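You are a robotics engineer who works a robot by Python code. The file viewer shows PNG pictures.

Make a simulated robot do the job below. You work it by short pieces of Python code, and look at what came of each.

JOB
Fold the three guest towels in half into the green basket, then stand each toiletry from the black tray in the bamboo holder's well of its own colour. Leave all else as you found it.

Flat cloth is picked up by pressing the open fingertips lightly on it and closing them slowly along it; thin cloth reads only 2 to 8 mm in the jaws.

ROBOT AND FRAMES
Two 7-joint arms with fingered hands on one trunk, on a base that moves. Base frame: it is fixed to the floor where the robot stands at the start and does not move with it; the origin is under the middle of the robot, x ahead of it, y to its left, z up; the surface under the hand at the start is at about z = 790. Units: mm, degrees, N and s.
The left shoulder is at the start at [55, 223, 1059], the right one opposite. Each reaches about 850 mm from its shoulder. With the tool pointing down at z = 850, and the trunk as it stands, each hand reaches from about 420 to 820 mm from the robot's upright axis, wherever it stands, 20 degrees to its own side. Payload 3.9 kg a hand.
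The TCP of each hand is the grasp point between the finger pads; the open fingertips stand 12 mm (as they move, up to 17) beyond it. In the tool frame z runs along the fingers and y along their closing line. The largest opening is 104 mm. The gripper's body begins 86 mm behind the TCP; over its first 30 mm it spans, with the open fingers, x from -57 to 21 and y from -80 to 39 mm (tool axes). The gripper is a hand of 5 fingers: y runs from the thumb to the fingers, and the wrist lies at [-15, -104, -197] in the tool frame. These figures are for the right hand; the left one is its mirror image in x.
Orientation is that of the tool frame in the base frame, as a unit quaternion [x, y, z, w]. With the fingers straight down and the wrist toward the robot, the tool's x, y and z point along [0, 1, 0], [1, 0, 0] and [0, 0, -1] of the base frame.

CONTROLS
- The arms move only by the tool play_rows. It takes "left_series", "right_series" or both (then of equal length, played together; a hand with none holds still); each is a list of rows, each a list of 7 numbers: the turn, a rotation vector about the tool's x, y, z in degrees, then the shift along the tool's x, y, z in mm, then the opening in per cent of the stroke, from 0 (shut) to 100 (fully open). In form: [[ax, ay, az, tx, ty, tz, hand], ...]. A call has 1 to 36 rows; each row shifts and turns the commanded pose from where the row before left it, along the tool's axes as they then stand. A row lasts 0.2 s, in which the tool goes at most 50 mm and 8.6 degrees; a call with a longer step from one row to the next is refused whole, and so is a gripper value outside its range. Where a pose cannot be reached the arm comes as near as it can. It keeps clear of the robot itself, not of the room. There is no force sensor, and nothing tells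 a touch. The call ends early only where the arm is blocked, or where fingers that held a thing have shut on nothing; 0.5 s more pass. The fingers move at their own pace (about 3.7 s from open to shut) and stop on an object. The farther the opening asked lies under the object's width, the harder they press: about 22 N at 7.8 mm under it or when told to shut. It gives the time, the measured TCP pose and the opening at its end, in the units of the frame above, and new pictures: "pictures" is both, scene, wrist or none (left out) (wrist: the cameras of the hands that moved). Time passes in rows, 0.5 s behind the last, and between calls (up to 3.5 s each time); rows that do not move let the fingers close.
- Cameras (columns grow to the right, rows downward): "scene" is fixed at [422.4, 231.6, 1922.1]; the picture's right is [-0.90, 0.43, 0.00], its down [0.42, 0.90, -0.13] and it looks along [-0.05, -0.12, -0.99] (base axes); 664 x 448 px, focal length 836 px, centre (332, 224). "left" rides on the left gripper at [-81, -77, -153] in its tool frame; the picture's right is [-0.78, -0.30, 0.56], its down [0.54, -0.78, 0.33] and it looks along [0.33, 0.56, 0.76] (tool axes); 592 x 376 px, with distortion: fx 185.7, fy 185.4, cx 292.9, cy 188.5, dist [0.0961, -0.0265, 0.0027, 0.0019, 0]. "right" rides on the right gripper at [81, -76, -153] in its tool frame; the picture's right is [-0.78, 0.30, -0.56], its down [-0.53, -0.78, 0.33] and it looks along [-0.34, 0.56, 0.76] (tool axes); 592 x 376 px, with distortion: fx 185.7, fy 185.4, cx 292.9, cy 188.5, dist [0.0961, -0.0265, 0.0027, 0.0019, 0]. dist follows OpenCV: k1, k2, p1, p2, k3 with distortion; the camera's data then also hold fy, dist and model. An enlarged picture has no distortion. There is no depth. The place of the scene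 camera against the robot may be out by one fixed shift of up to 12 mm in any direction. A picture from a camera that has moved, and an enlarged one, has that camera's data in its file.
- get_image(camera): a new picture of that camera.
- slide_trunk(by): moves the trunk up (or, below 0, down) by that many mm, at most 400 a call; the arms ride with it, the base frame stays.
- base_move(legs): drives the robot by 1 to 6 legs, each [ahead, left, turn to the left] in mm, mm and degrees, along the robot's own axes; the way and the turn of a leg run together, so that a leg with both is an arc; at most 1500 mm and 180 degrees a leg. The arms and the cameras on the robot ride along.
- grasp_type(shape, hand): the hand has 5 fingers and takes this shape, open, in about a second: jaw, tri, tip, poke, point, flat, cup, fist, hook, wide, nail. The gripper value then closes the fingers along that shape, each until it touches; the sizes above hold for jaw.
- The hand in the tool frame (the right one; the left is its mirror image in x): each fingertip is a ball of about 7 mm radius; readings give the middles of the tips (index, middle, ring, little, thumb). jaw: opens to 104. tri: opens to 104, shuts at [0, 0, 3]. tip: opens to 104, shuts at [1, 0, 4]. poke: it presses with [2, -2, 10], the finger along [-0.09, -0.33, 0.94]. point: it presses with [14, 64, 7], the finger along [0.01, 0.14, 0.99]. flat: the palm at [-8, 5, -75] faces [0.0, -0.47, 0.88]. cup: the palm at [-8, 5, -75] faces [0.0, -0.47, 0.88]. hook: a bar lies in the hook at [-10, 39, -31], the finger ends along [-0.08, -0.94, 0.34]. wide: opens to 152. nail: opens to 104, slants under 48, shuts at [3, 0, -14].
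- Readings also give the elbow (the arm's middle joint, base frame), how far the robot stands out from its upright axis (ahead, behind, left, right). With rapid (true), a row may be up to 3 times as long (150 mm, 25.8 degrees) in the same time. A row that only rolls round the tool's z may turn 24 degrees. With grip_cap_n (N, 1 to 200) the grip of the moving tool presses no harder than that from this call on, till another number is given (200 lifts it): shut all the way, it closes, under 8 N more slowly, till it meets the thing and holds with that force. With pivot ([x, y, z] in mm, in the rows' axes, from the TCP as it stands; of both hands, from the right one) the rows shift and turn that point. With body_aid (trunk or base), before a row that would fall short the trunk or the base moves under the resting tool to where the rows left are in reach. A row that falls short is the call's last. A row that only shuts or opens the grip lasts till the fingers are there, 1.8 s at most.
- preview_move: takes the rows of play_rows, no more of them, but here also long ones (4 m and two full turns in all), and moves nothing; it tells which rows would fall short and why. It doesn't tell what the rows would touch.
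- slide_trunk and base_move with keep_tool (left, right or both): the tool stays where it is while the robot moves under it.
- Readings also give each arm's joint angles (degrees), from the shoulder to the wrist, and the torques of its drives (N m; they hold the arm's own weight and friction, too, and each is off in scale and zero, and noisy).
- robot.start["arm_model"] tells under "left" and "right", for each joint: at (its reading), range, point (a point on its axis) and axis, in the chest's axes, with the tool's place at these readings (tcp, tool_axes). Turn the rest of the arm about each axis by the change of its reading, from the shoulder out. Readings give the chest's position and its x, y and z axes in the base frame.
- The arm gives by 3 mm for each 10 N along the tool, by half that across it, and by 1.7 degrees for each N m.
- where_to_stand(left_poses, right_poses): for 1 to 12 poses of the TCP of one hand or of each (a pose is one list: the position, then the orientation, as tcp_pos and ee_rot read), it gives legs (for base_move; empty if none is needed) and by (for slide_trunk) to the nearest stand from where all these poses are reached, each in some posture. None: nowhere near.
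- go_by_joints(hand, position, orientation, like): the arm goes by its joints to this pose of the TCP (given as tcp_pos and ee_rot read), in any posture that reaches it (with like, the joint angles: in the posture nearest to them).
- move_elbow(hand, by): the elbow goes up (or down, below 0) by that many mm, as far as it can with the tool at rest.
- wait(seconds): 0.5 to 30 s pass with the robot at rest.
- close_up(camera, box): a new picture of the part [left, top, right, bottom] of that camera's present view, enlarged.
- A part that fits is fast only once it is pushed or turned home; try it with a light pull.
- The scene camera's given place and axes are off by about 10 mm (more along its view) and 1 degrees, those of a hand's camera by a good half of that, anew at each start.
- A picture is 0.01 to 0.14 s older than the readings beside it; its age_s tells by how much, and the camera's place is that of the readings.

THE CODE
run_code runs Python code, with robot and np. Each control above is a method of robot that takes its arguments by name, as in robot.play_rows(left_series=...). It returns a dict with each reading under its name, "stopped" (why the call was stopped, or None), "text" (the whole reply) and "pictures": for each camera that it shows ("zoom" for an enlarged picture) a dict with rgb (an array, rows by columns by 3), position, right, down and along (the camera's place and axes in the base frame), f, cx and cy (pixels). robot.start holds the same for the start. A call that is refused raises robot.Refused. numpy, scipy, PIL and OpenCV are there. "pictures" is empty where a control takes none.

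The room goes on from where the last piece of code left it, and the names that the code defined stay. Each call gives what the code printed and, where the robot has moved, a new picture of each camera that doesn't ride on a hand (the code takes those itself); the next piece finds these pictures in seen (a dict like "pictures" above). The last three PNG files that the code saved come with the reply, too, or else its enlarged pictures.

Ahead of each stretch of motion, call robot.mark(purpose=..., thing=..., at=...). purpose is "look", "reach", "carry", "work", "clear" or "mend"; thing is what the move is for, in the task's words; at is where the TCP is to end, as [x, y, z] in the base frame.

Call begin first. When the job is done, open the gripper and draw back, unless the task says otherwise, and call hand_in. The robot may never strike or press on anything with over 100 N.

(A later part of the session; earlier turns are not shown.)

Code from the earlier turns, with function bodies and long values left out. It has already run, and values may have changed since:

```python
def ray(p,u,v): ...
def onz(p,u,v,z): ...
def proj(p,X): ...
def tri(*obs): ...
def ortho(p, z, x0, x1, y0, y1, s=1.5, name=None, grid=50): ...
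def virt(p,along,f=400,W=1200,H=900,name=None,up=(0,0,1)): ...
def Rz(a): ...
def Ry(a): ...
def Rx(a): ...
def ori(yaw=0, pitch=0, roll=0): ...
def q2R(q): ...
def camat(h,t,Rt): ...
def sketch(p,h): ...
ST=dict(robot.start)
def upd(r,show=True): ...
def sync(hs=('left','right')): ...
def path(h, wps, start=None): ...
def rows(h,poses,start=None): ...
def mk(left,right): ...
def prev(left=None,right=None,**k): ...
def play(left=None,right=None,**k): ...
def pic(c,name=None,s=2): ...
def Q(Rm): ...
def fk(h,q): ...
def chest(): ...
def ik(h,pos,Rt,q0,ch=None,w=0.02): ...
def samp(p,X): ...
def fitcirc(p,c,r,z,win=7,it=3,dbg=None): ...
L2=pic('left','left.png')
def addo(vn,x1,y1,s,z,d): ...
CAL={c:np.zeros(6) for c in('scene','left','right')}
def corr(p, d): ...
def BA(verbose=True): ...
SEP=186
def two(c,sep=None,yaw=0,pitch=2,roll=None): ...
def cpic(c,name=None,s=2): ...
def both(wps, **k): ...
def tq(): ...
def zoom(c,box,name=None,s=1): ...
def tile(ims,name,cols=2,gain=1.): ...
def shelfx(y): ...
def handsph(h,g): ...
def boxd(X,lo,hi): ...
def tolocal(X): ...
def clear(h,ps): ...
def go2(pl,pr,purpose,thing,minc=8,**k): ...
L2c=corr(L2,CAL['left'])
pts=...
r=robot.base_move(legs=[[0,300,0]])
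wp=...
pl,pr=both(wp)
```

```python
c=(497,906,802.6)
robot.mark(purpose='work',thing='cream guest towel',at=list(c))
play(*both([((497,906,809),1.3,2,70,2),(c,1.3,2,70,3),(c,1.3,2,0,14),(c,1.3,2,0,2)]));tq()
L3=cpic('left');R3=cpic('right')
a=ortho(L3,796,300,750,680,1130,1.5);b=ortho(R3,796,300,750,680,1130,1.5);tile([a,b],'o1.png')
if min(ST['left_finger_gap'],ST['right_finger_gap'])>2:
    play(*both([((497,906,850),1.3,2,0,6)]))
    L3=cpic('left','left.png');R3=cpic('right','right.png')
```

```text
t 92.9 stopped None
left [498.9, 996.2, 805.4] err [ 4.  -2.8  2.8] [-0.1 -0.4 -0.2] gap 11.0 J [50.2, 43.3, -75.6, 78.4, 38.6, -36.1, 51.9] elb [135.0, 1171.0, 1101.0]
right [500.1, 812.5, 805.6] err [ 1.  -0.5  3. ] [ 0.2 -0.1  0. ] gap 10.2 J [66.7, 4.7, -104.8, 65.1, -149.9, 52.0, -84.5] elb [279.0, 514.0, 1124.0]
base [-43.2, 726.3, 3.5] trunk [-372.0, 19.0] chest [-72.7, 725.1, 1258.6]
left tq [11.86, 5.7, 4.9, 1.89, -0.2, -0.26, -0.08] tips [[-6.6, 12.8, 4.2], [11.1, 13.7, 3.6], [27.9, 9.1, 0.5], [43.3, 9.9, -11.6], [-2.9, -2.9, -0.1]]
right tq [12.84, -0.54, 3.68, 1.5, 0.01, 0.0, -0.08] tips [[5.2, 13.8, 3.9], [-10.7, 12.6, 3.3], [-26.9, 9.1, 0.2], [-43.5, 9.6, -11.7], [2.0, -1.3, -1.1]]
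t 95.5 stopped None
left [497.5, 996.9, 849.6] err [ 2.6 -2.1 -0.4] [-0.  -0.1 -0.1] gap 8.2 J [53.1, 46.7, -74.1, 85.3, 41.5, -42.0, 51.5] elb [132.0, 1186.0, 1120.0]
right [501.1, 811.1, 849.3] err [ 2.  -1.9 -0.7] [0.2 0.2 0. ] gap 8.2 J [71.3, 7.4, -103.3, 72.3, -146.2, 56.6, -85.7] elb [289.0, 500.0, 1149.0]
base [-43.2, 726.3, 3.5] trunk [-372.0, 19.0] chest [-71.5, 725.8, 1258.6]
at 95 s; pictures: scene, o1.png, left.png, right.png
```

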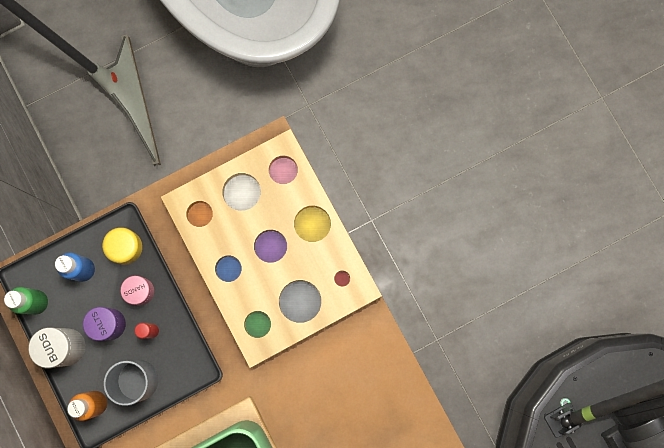

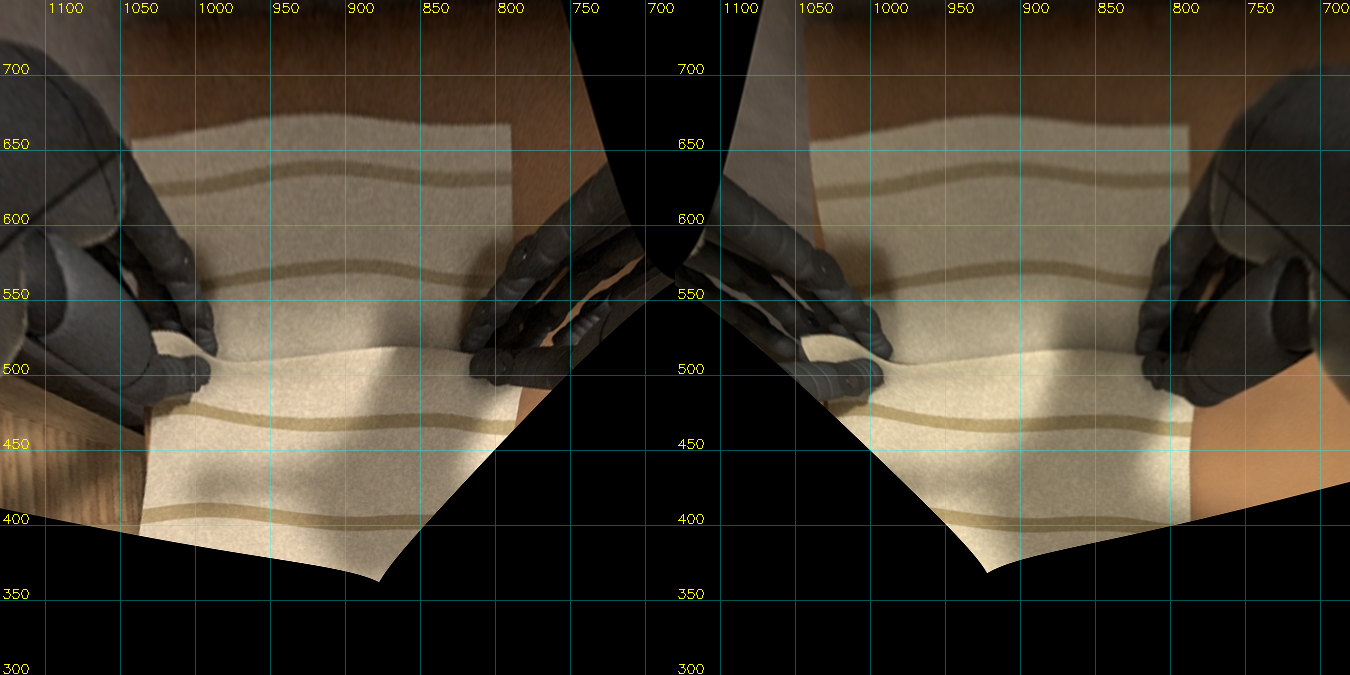

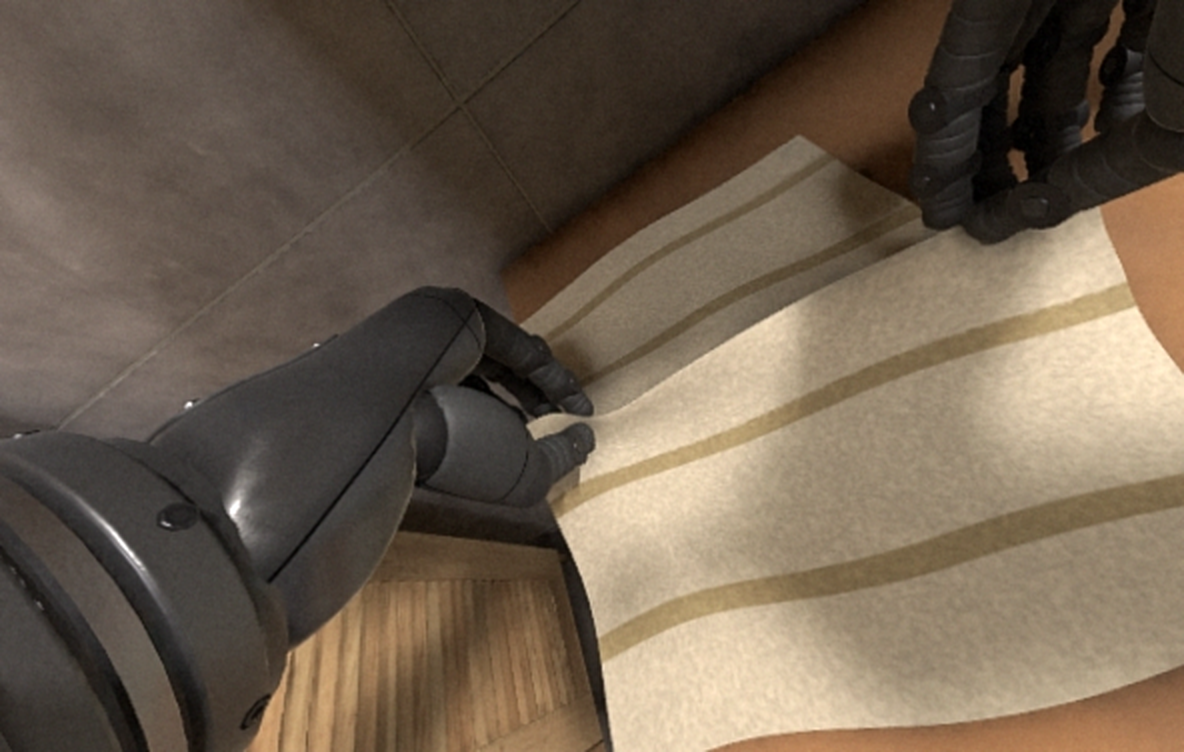

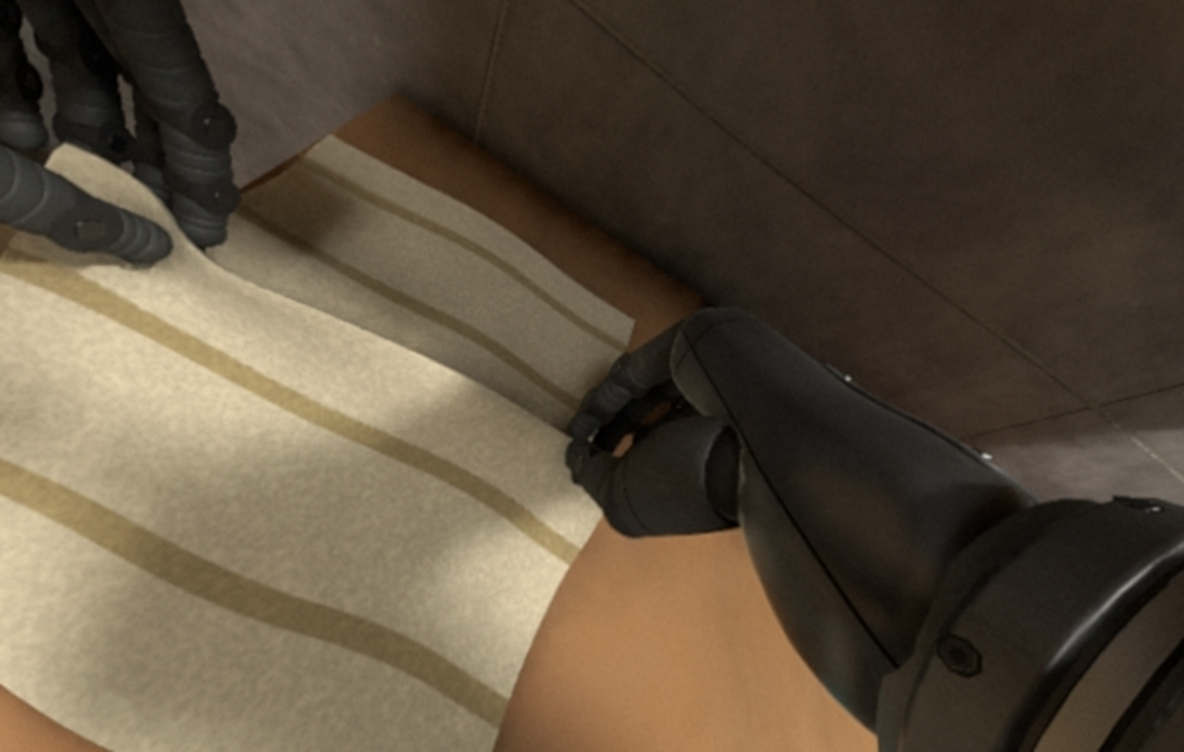

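```python
pl,pr=both([((482,906,900),1.3,4,0,3),((445,904,965),1.3,10,0,3),((397,888,1040),1.5,14,0,4),((396,815,1180),2,18,0,6),((420,758,1295),2.7,22,0,6)])
if go2(pl,pr,'carry','cream guest towel',15):
    robot.mark(purpose='carry',thing='cream guest towel',at=[438,458,1295])
    r=robot.base_move(legs=[[0,-300,0]]);upd(r);sync()
    L3=cpic('left','left.png');R3=cpic('right','right.png')
```

```text
{'left': {'shelf': (35, 10), 'blue': (36, 11)}, 'right': {'shelf': (40, 10), 'blue': (41, 11)}}
t 101.2 stopped None
left [417.6, 847.8, 1293.6] err [ 2.  -3.1 -1.4] [ 0.   0.  -0.2] gap 7.4 J [93.2, 36.0, -56.7, 120.6, 52.3, -98.1, 70.6] elb [215.0, 1144.0, 1285.0]
right [426.2, 662.3, 1293.6] err [ 1.8 -2.8 -1.4] [ 0.1 -0.   0.1] gap 8.2 J [109.4, 40.6, -75.7, 121.1, -120.7, 88.2, -99.0] elb [237.0, 321.0, 1350.0]
base [-43.2, 726.3, 3.5] trunk [-372.0, 19.0] chest [-72.2, 724.0, 1258.7]
t 103.7 stopped None
left [436.1, 550.5, 1293.4] err [  20.5 -300.4   -1.6] [-0.1 -0.1 -0.2] gap 7.4 J [93.2, 36.0, -56.7, 120.6, 52.3, -98.1, 70.6] elb [234.0, 845.0, 1285.0]
right [444.0, 365.1, 1293.8] err [  19.6 -300.    -1.2] [ 0.1 -0.1  0.1] gap 8.2 J [109.5, 40.5, -75.7, 121.2, -120.7, 88.3, -99.0] elb [255.0, 21.0, 1351.0]
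base [-26.4, 426.9, 3.7] trunk [-373.0, 18.0] chest [-53.9, 426.9, 1258.7]
at 105 s; pictures: scene, left.png, right.png
```

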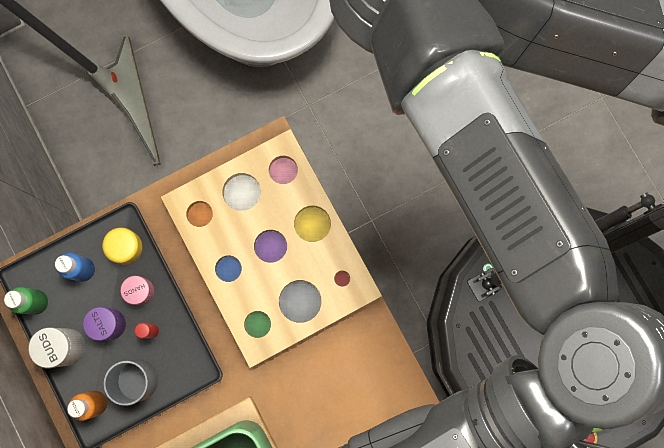

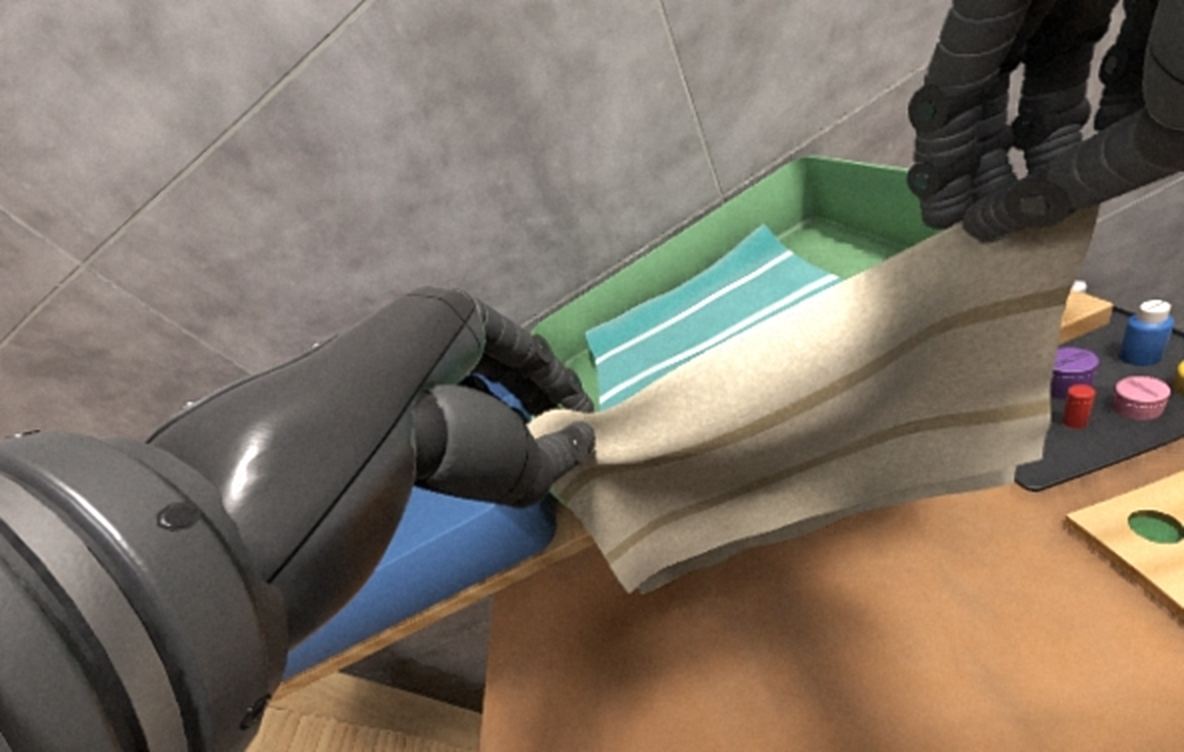

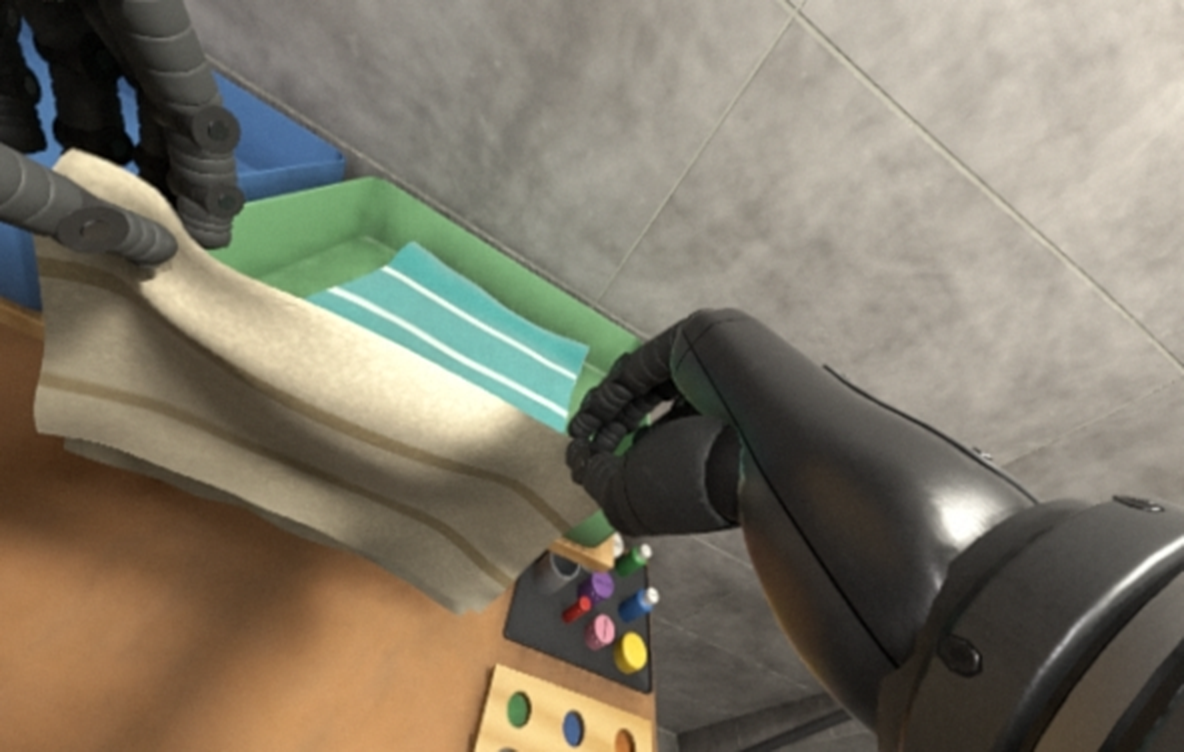

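```python
print('near l',tri((L3,315,296.5),(R3,18,215)),'far l',tri((L3,320.5,296),(R3,32,224.5)))
print('near r',tri((L3,521.5,230),(R3,241,305)),'far r',tri((L3,506,240.5),(R3,229,307)))
a=zoom('left',[440,170,560,260])['rgb'];b=zoom('right',[0,160,120,250])['rgb'];c=zoom('left',[280,230,400,320])['rgb'];d=zoom('right',[170,240,290,330])['rgb']
tile([a,b,c,d],'z1.png')
```

```text
near l (array([ 419.7,  585.5, 1164.8]), [0.0, 0.0]) far l (array([ 430.2,  588.7, 1135.8]), [1.1, 1.1])
near r (array([ 436.1,  343.4, 1132.8]), [0.4, 0.4]) far r (array([ 437.6,  354.3, 1113.8]), [1.0, 1.0])
at 105 s; pictures: z1.png
```

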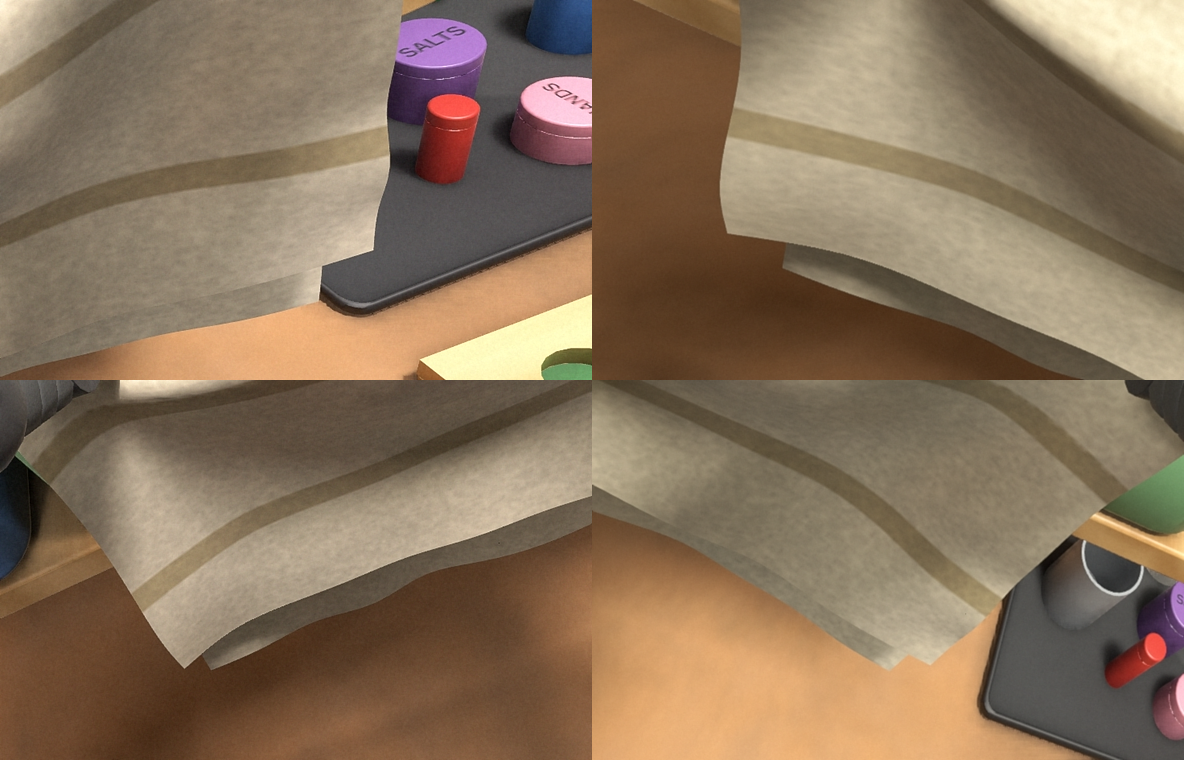

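```python
pl,pr=both([((540,458,1314),4.5,27,0,6),((638,458,1287),5.5,29,0,7)])
if go2(pl,pr,'carry','cream guest towel',15):
    L3=cpic('left','left.png');R3=cpic('right','right.png')
    a=ortho(L3,1157,480,850,230,700,1.4);b=ortho(R3,1157,480,850,230,700,1.4);tile([a,b],'o1.png')
```

```text
{'left': {}, 'right': {}}
t 108.1 stopped None
left [629.5, 547.6, 1286.6] err [ 0.4 -3.  -0.4] [-0.   0.2 -0.1] gap 7.4 J [90.8, 24.1, -63.2, 83.8, 36.5, -72.8, 56.8] elb [270.0, 784.0, 1271.0]
right [647.3, 362.3, 1286.7] err [ 0.4 -3.1 -0.3] [ 0.1  0.4 -0.1] gap 8.2 J [101.1, 30.9, -79.7, 82.9, -130.9, 59.8, -120.6] elb [292.0, 70.0, 1317.0]
base [-26.4, 426.5, 3.7] trunk [-373.0, 18.0] chest [-52.0, 423.8, 1257.9]
at 108 s; pictures: scene, left.png, right.png, o1.png
```

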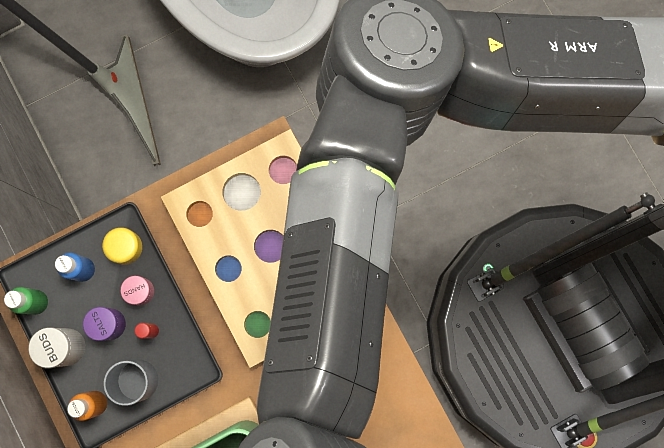

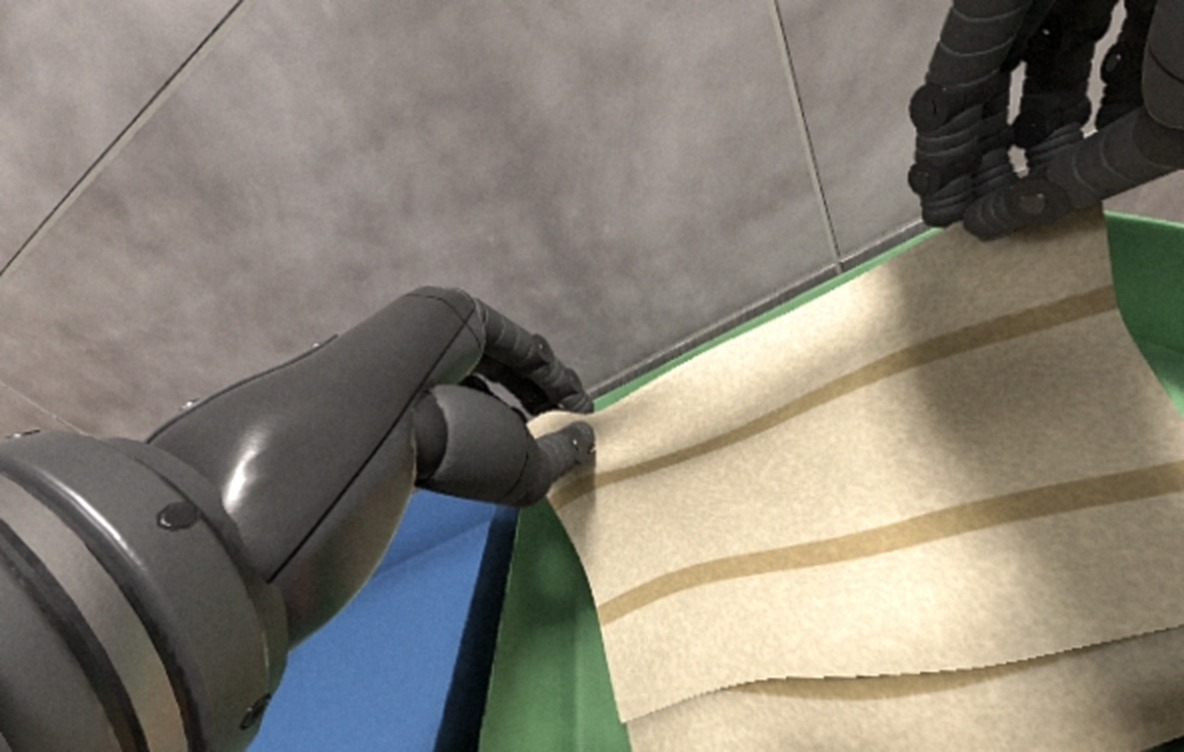

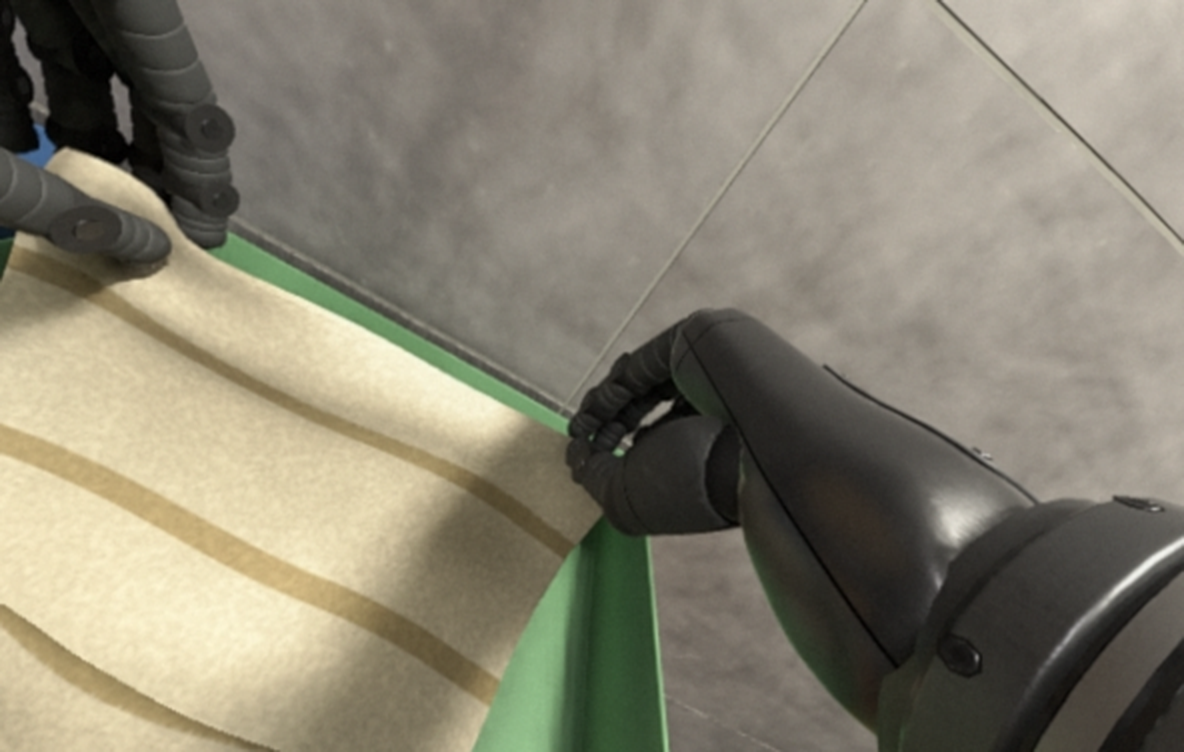

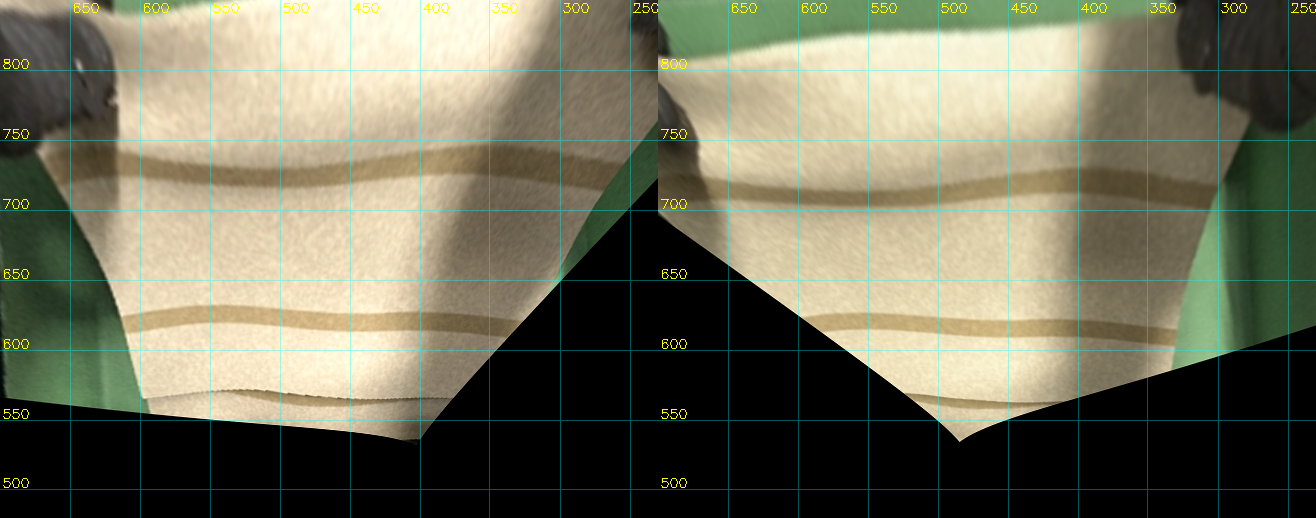

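```python
pl,pr=both([((668,460,1250),5.5,29,0,4),((690,460,1218),5.5,27,0,3),((696,460,1202),5.5,25,0,3),((668,460,1195),5.5,18,0,5)])
if go2(pl,pr,'carry','cream guest towel',8):
    L3=cpic('left','left.png');R3=cpic('right','right.png')
    a=ortho(L3,1172,480,850,230,700,1.4);b=ortho(R3,1172,480,850,230,700,1.4);tile([a,b],'o1.png')
```

```text
{'left': {'shelf': (41, 14), 'gback': (53, 9), 'gleft': (30, 14), 'blue': (46, 14)}, 'right': {'shelf': (41, 14), 'gback': (42, 9), 'gright': (27, 12), 'wall': (57, 9)}}
t 111.5 stopped None
left [658.7, 549.8, 1194.9] err [-0.4 -2.8 -0.1] [ 0.2  0.  -0.2] gap 6.2 J [85.8, 20.2, -64.9, 71.7, 41.2, -68.6, 51.8] elb [278.0, 763.0, 1245.0]
right [677.0, 364.8, 1195.9] err [ 0.1 -2.6  0.9] [-0.  -0.   0.1] gap 8.2 J [95.4, 25.6, -82.2, 70.2, -123.7, 56.4, -128.0] elb [307.0, 98.0, 1291.0]
base [-26.4, 426.5, 3.7] trunk [-373.0, 18.0] chest [-52.0, 423.8, 1259.2]
at 112 s; pictures: scene, left.png, right.png, o1.png
```

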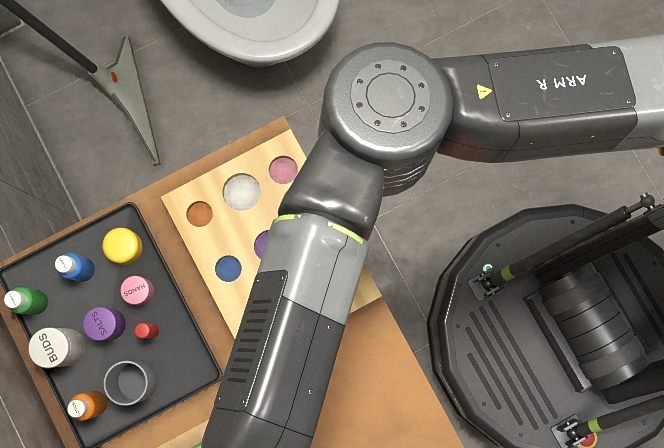

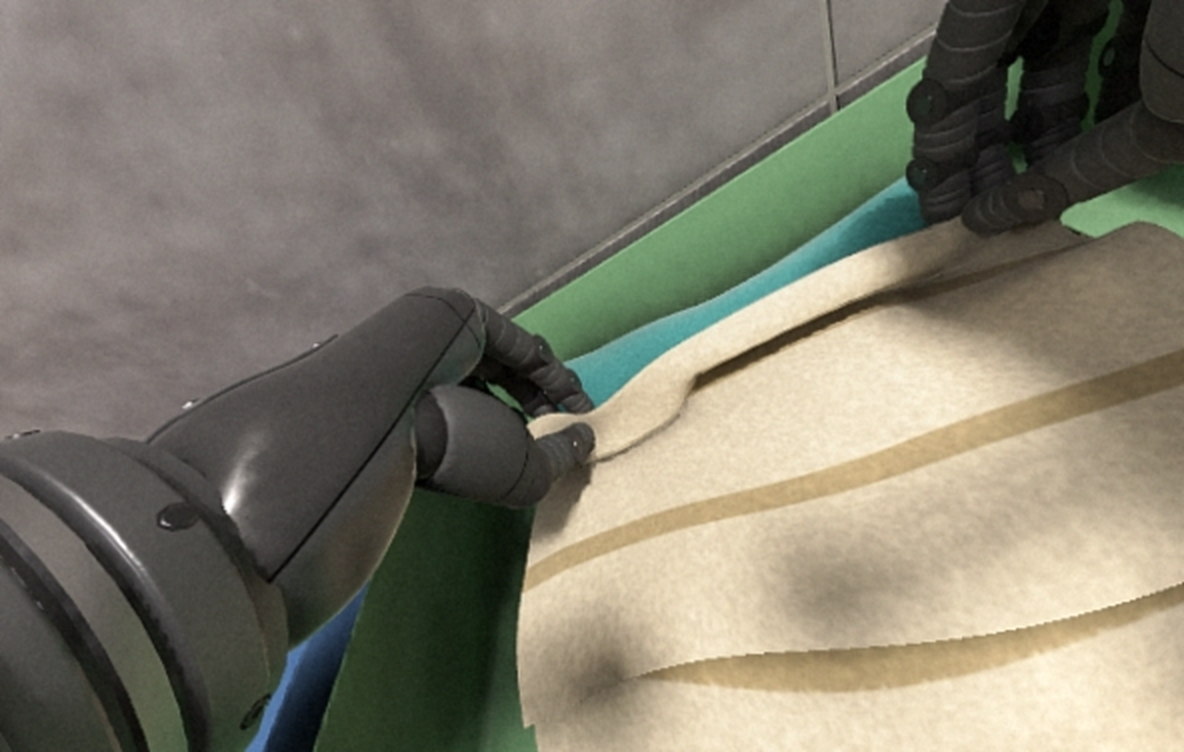

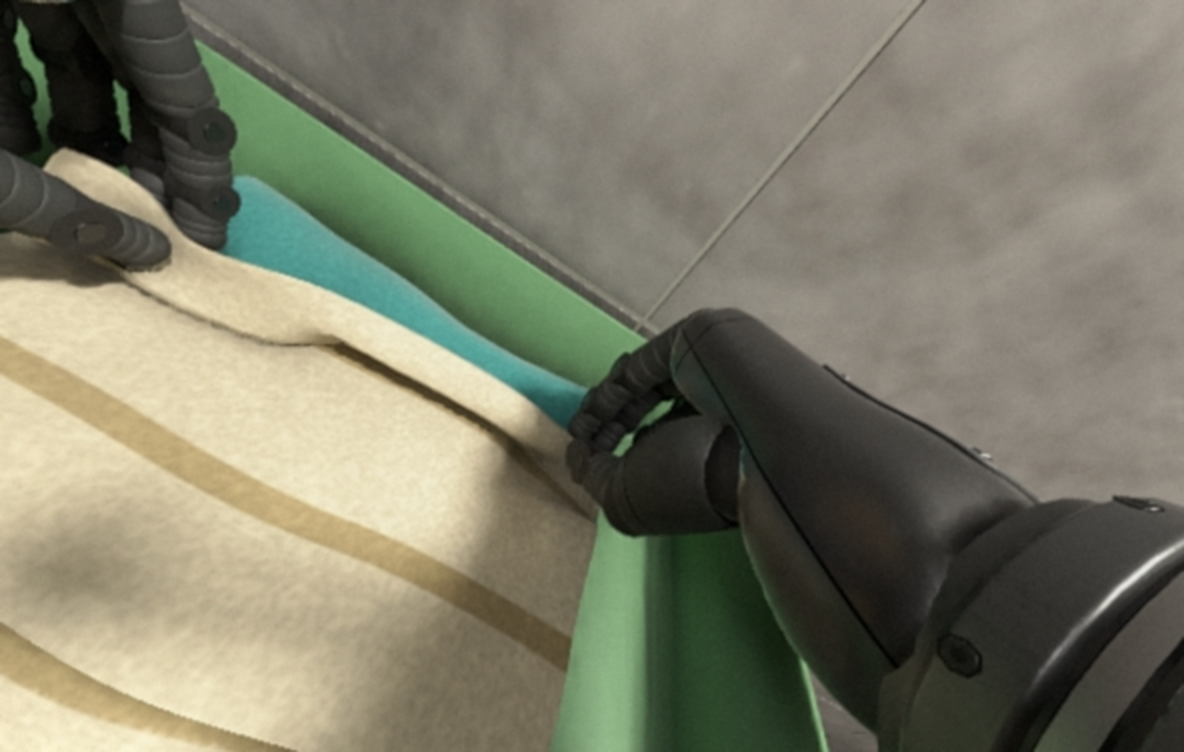

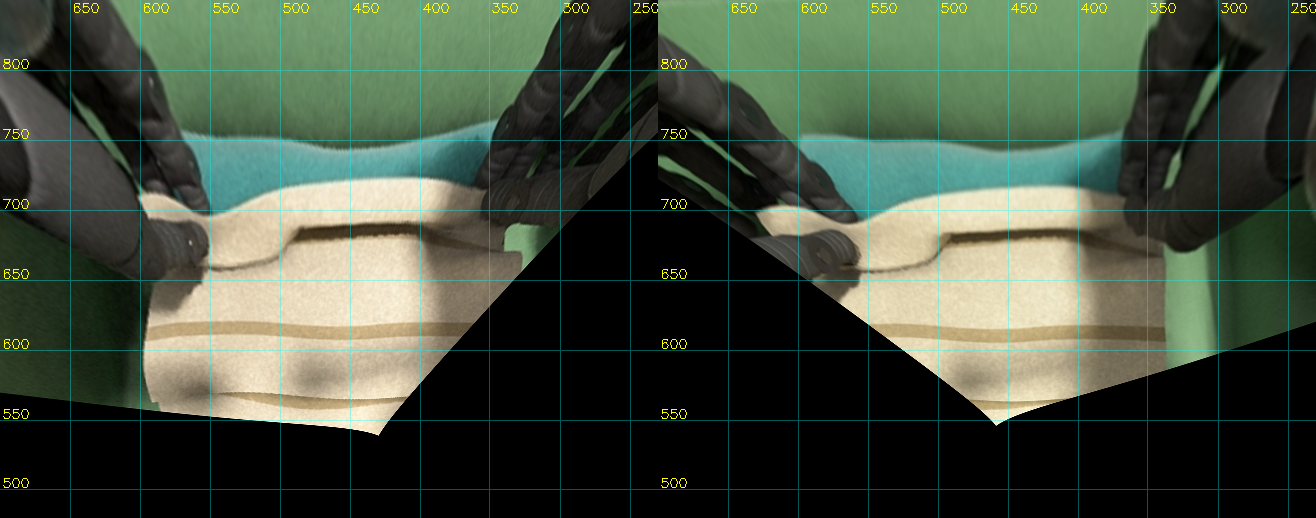

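```python
def both2(wps):
    # (centre,yaw,pitch,grip,n,dz) dz: right hand higher than left
    out={}
    for h,sg in(('left',-.5),('right',.5)):
        W=[]
        for c,yw,pt,g,n,dz in wps:
            p,Rm=two(c,np.sqrt(SEP**2-dz**2),yw,pt)[h];W.append((p+[0,0,sg*dz],Rm,g,n))
        out[h]=path(h,W)
    return out['left'],out['right']
pl,pr=both2([((650,458,1250),5,20,0,4,8),((600,458,1305),4,20,0,4,18),((568,458,1332),3,20,0,4,24)])
if go2(pl,pr,'mend','cream guest towel',8):
    L3=cpic('left','left.png');R3=cpic('right','right.png')
```

```text
{'left': {'shelf': (54, 0), 'gleft': (37, 0), 'blue': (52, 0)}, 'right': {'shelf': (56, 0), 'gright': (32, 0)}}
t 115.3 stopped None
left [563.1, 546.7, 1320.6] err [-0.1 -3.4  0.6] [0.3 0.1 0.1] gap 4.9 J [95.7, 25.9, -58.9, 89.3, 49.3, -86.1, 54.3] elb [263.0, 794.0, 1300.0]
right [573.1, 363.5, 1344.3] err [ 0.3 -2.4  0.3] [ 0.2  0.  -0. ] gap 8.2 J [110.5, 30.9, -77.2, 87.5, -117.5, 76.6, -120.1] elb [278.0, 69.0, 1365.9]
base [-26.4, 426.5, 3.7] trunk [-373.0, 18.0] chest [-52.6, 423.9, 1259.9]
at 116 s; pictures: scene, left.png, right.png
```

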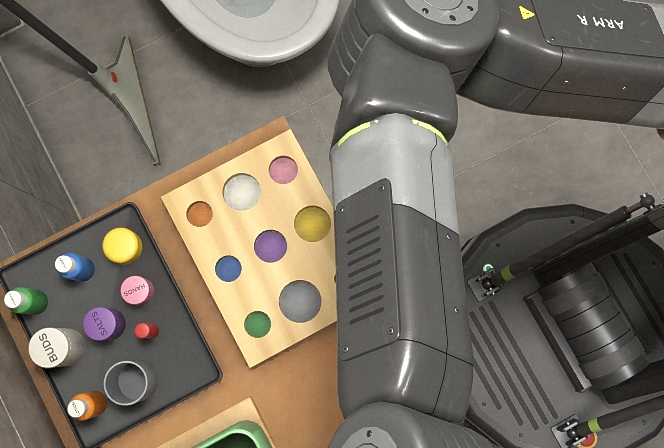

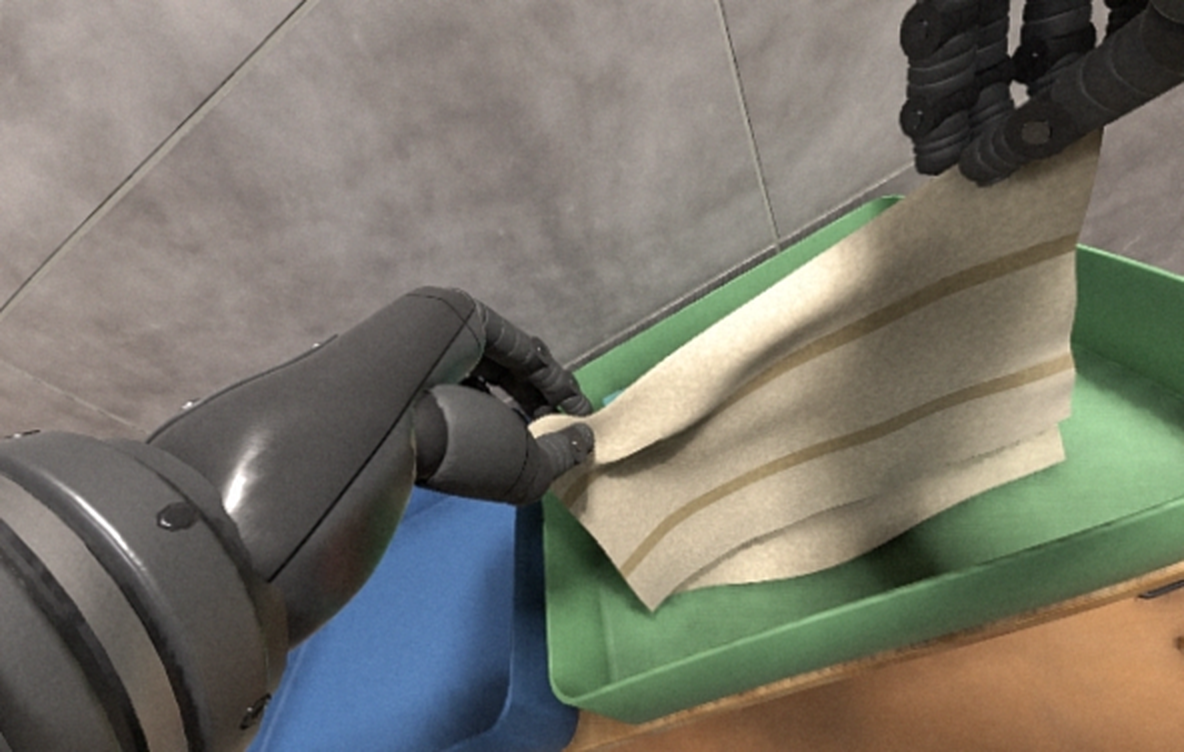

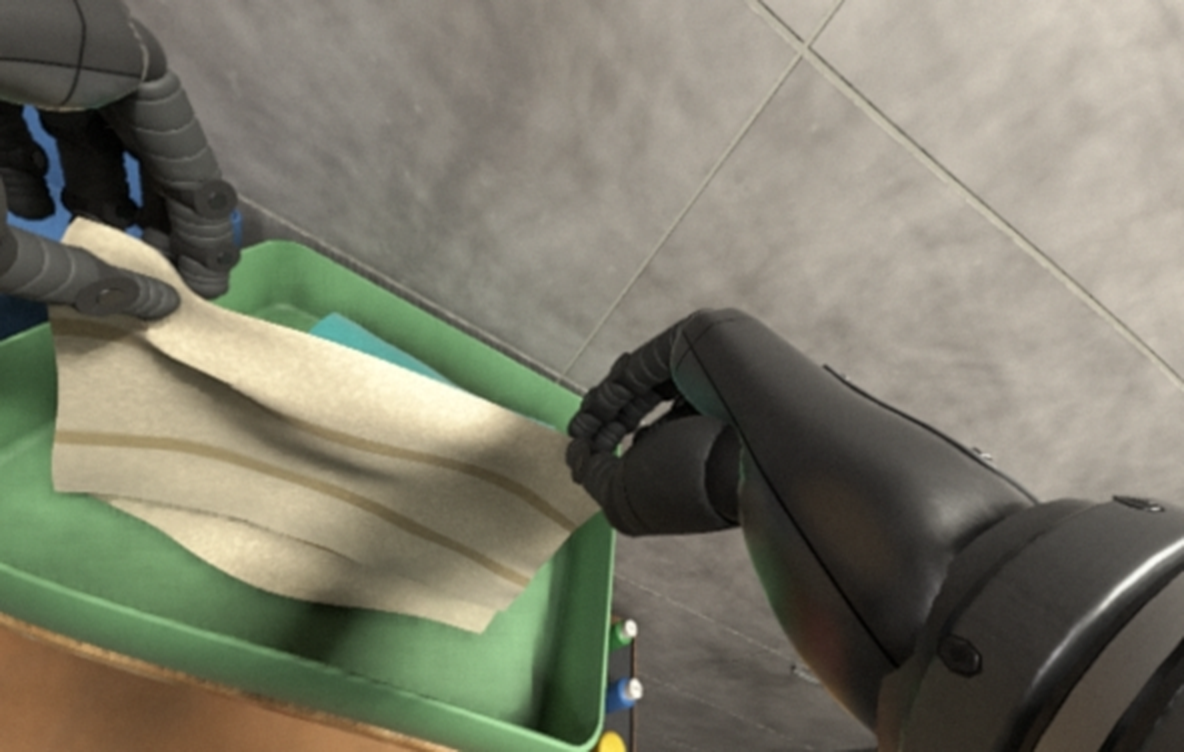

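```python
print('near l',tri((L3,326.5,305.5),(R3,27,245.5)))
print('near r',tri((L3,535.5,209.5),(R3,251,305)),'far r',tri((L3,532,230),(R3,241.5,316)))
a=ortho(L3,1149,480,700,280,650,1.7);b=ortho(R3,1149,480,700,280,650,1.7)
c=zoom('left',[300,220,460,320])['rgb'];d=zoom('right',[10,220,170,320])['rgb']
tile([a,b,c,d],'z1.png')
```

```text
near l (array([ 536.2,  580.8, 1171.7]), [1.1, 1.1])
near r (array([ 564.4,  330.9, 1183.1]), [0.8, 0.8]) far r (array([ 565. ,  326.9, 1137.9]), [0.2, 0.2])
at 117 s; pictures: z1.png
```

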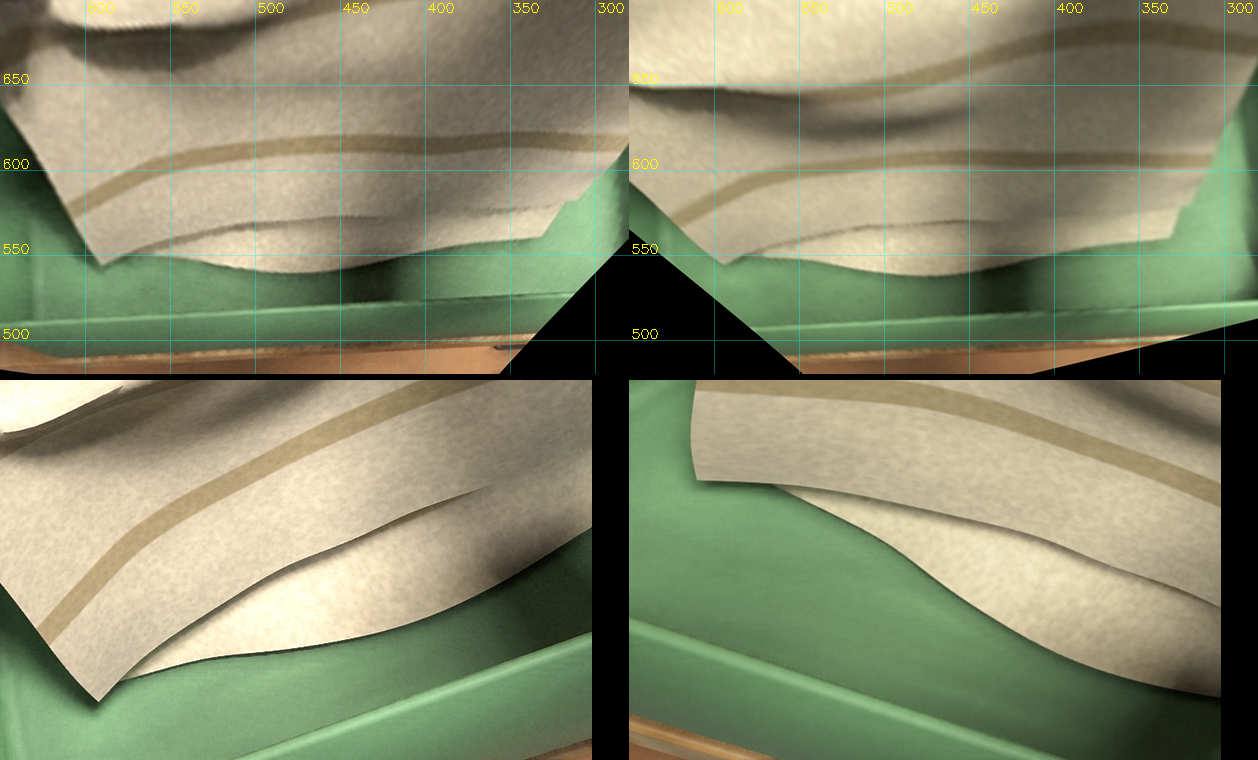

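```python
pl,pr=both2([((562,458,1298),3,18,0,5,20),((575,458,1280),3.5,19,0,3,18)])
if go2(pl,pr,'mend','cream guest towel',8):
    L3=cpic('left','left.png');R3=cpic('right','right.png')
    a=ortho(L3,1152,480,700,280,650,1.7);b=ortho(R3,1152,480,700,280,650,1.7);tile([a,b],'z1.png')
```

```text
{'left': {'gfront': (59, 7)}, 'right': {}}
t 119.3 stopped None
left [569.5, 547.5, 1271.3] err [ 0.2 -2.9  0.3] [ 0.1  0.  -0.1] gap 4.9 J [91.3, 27.7, -61.5, 92.1, 47.1, -82.9, 57.1] elb [260.0, 803.0, 1275.0]
right [580.6, 362.9, 1289.7] err [-0.1 -2.7  0.7] [-0.1  0.2 -0.2] gap 8.2 J [105.8, 32.6, -79.3, 90.9, -120.8, 73.5, -117.5] elb [282.0, 61.0, 1340.0]
base [-26.4, 426.5, 3.7] trunk [-373.0, 18.0] chest [-52.5, 423.8, 1258.5]
at 119 s; pictures: scene, left.png, right.png, z1.png
```

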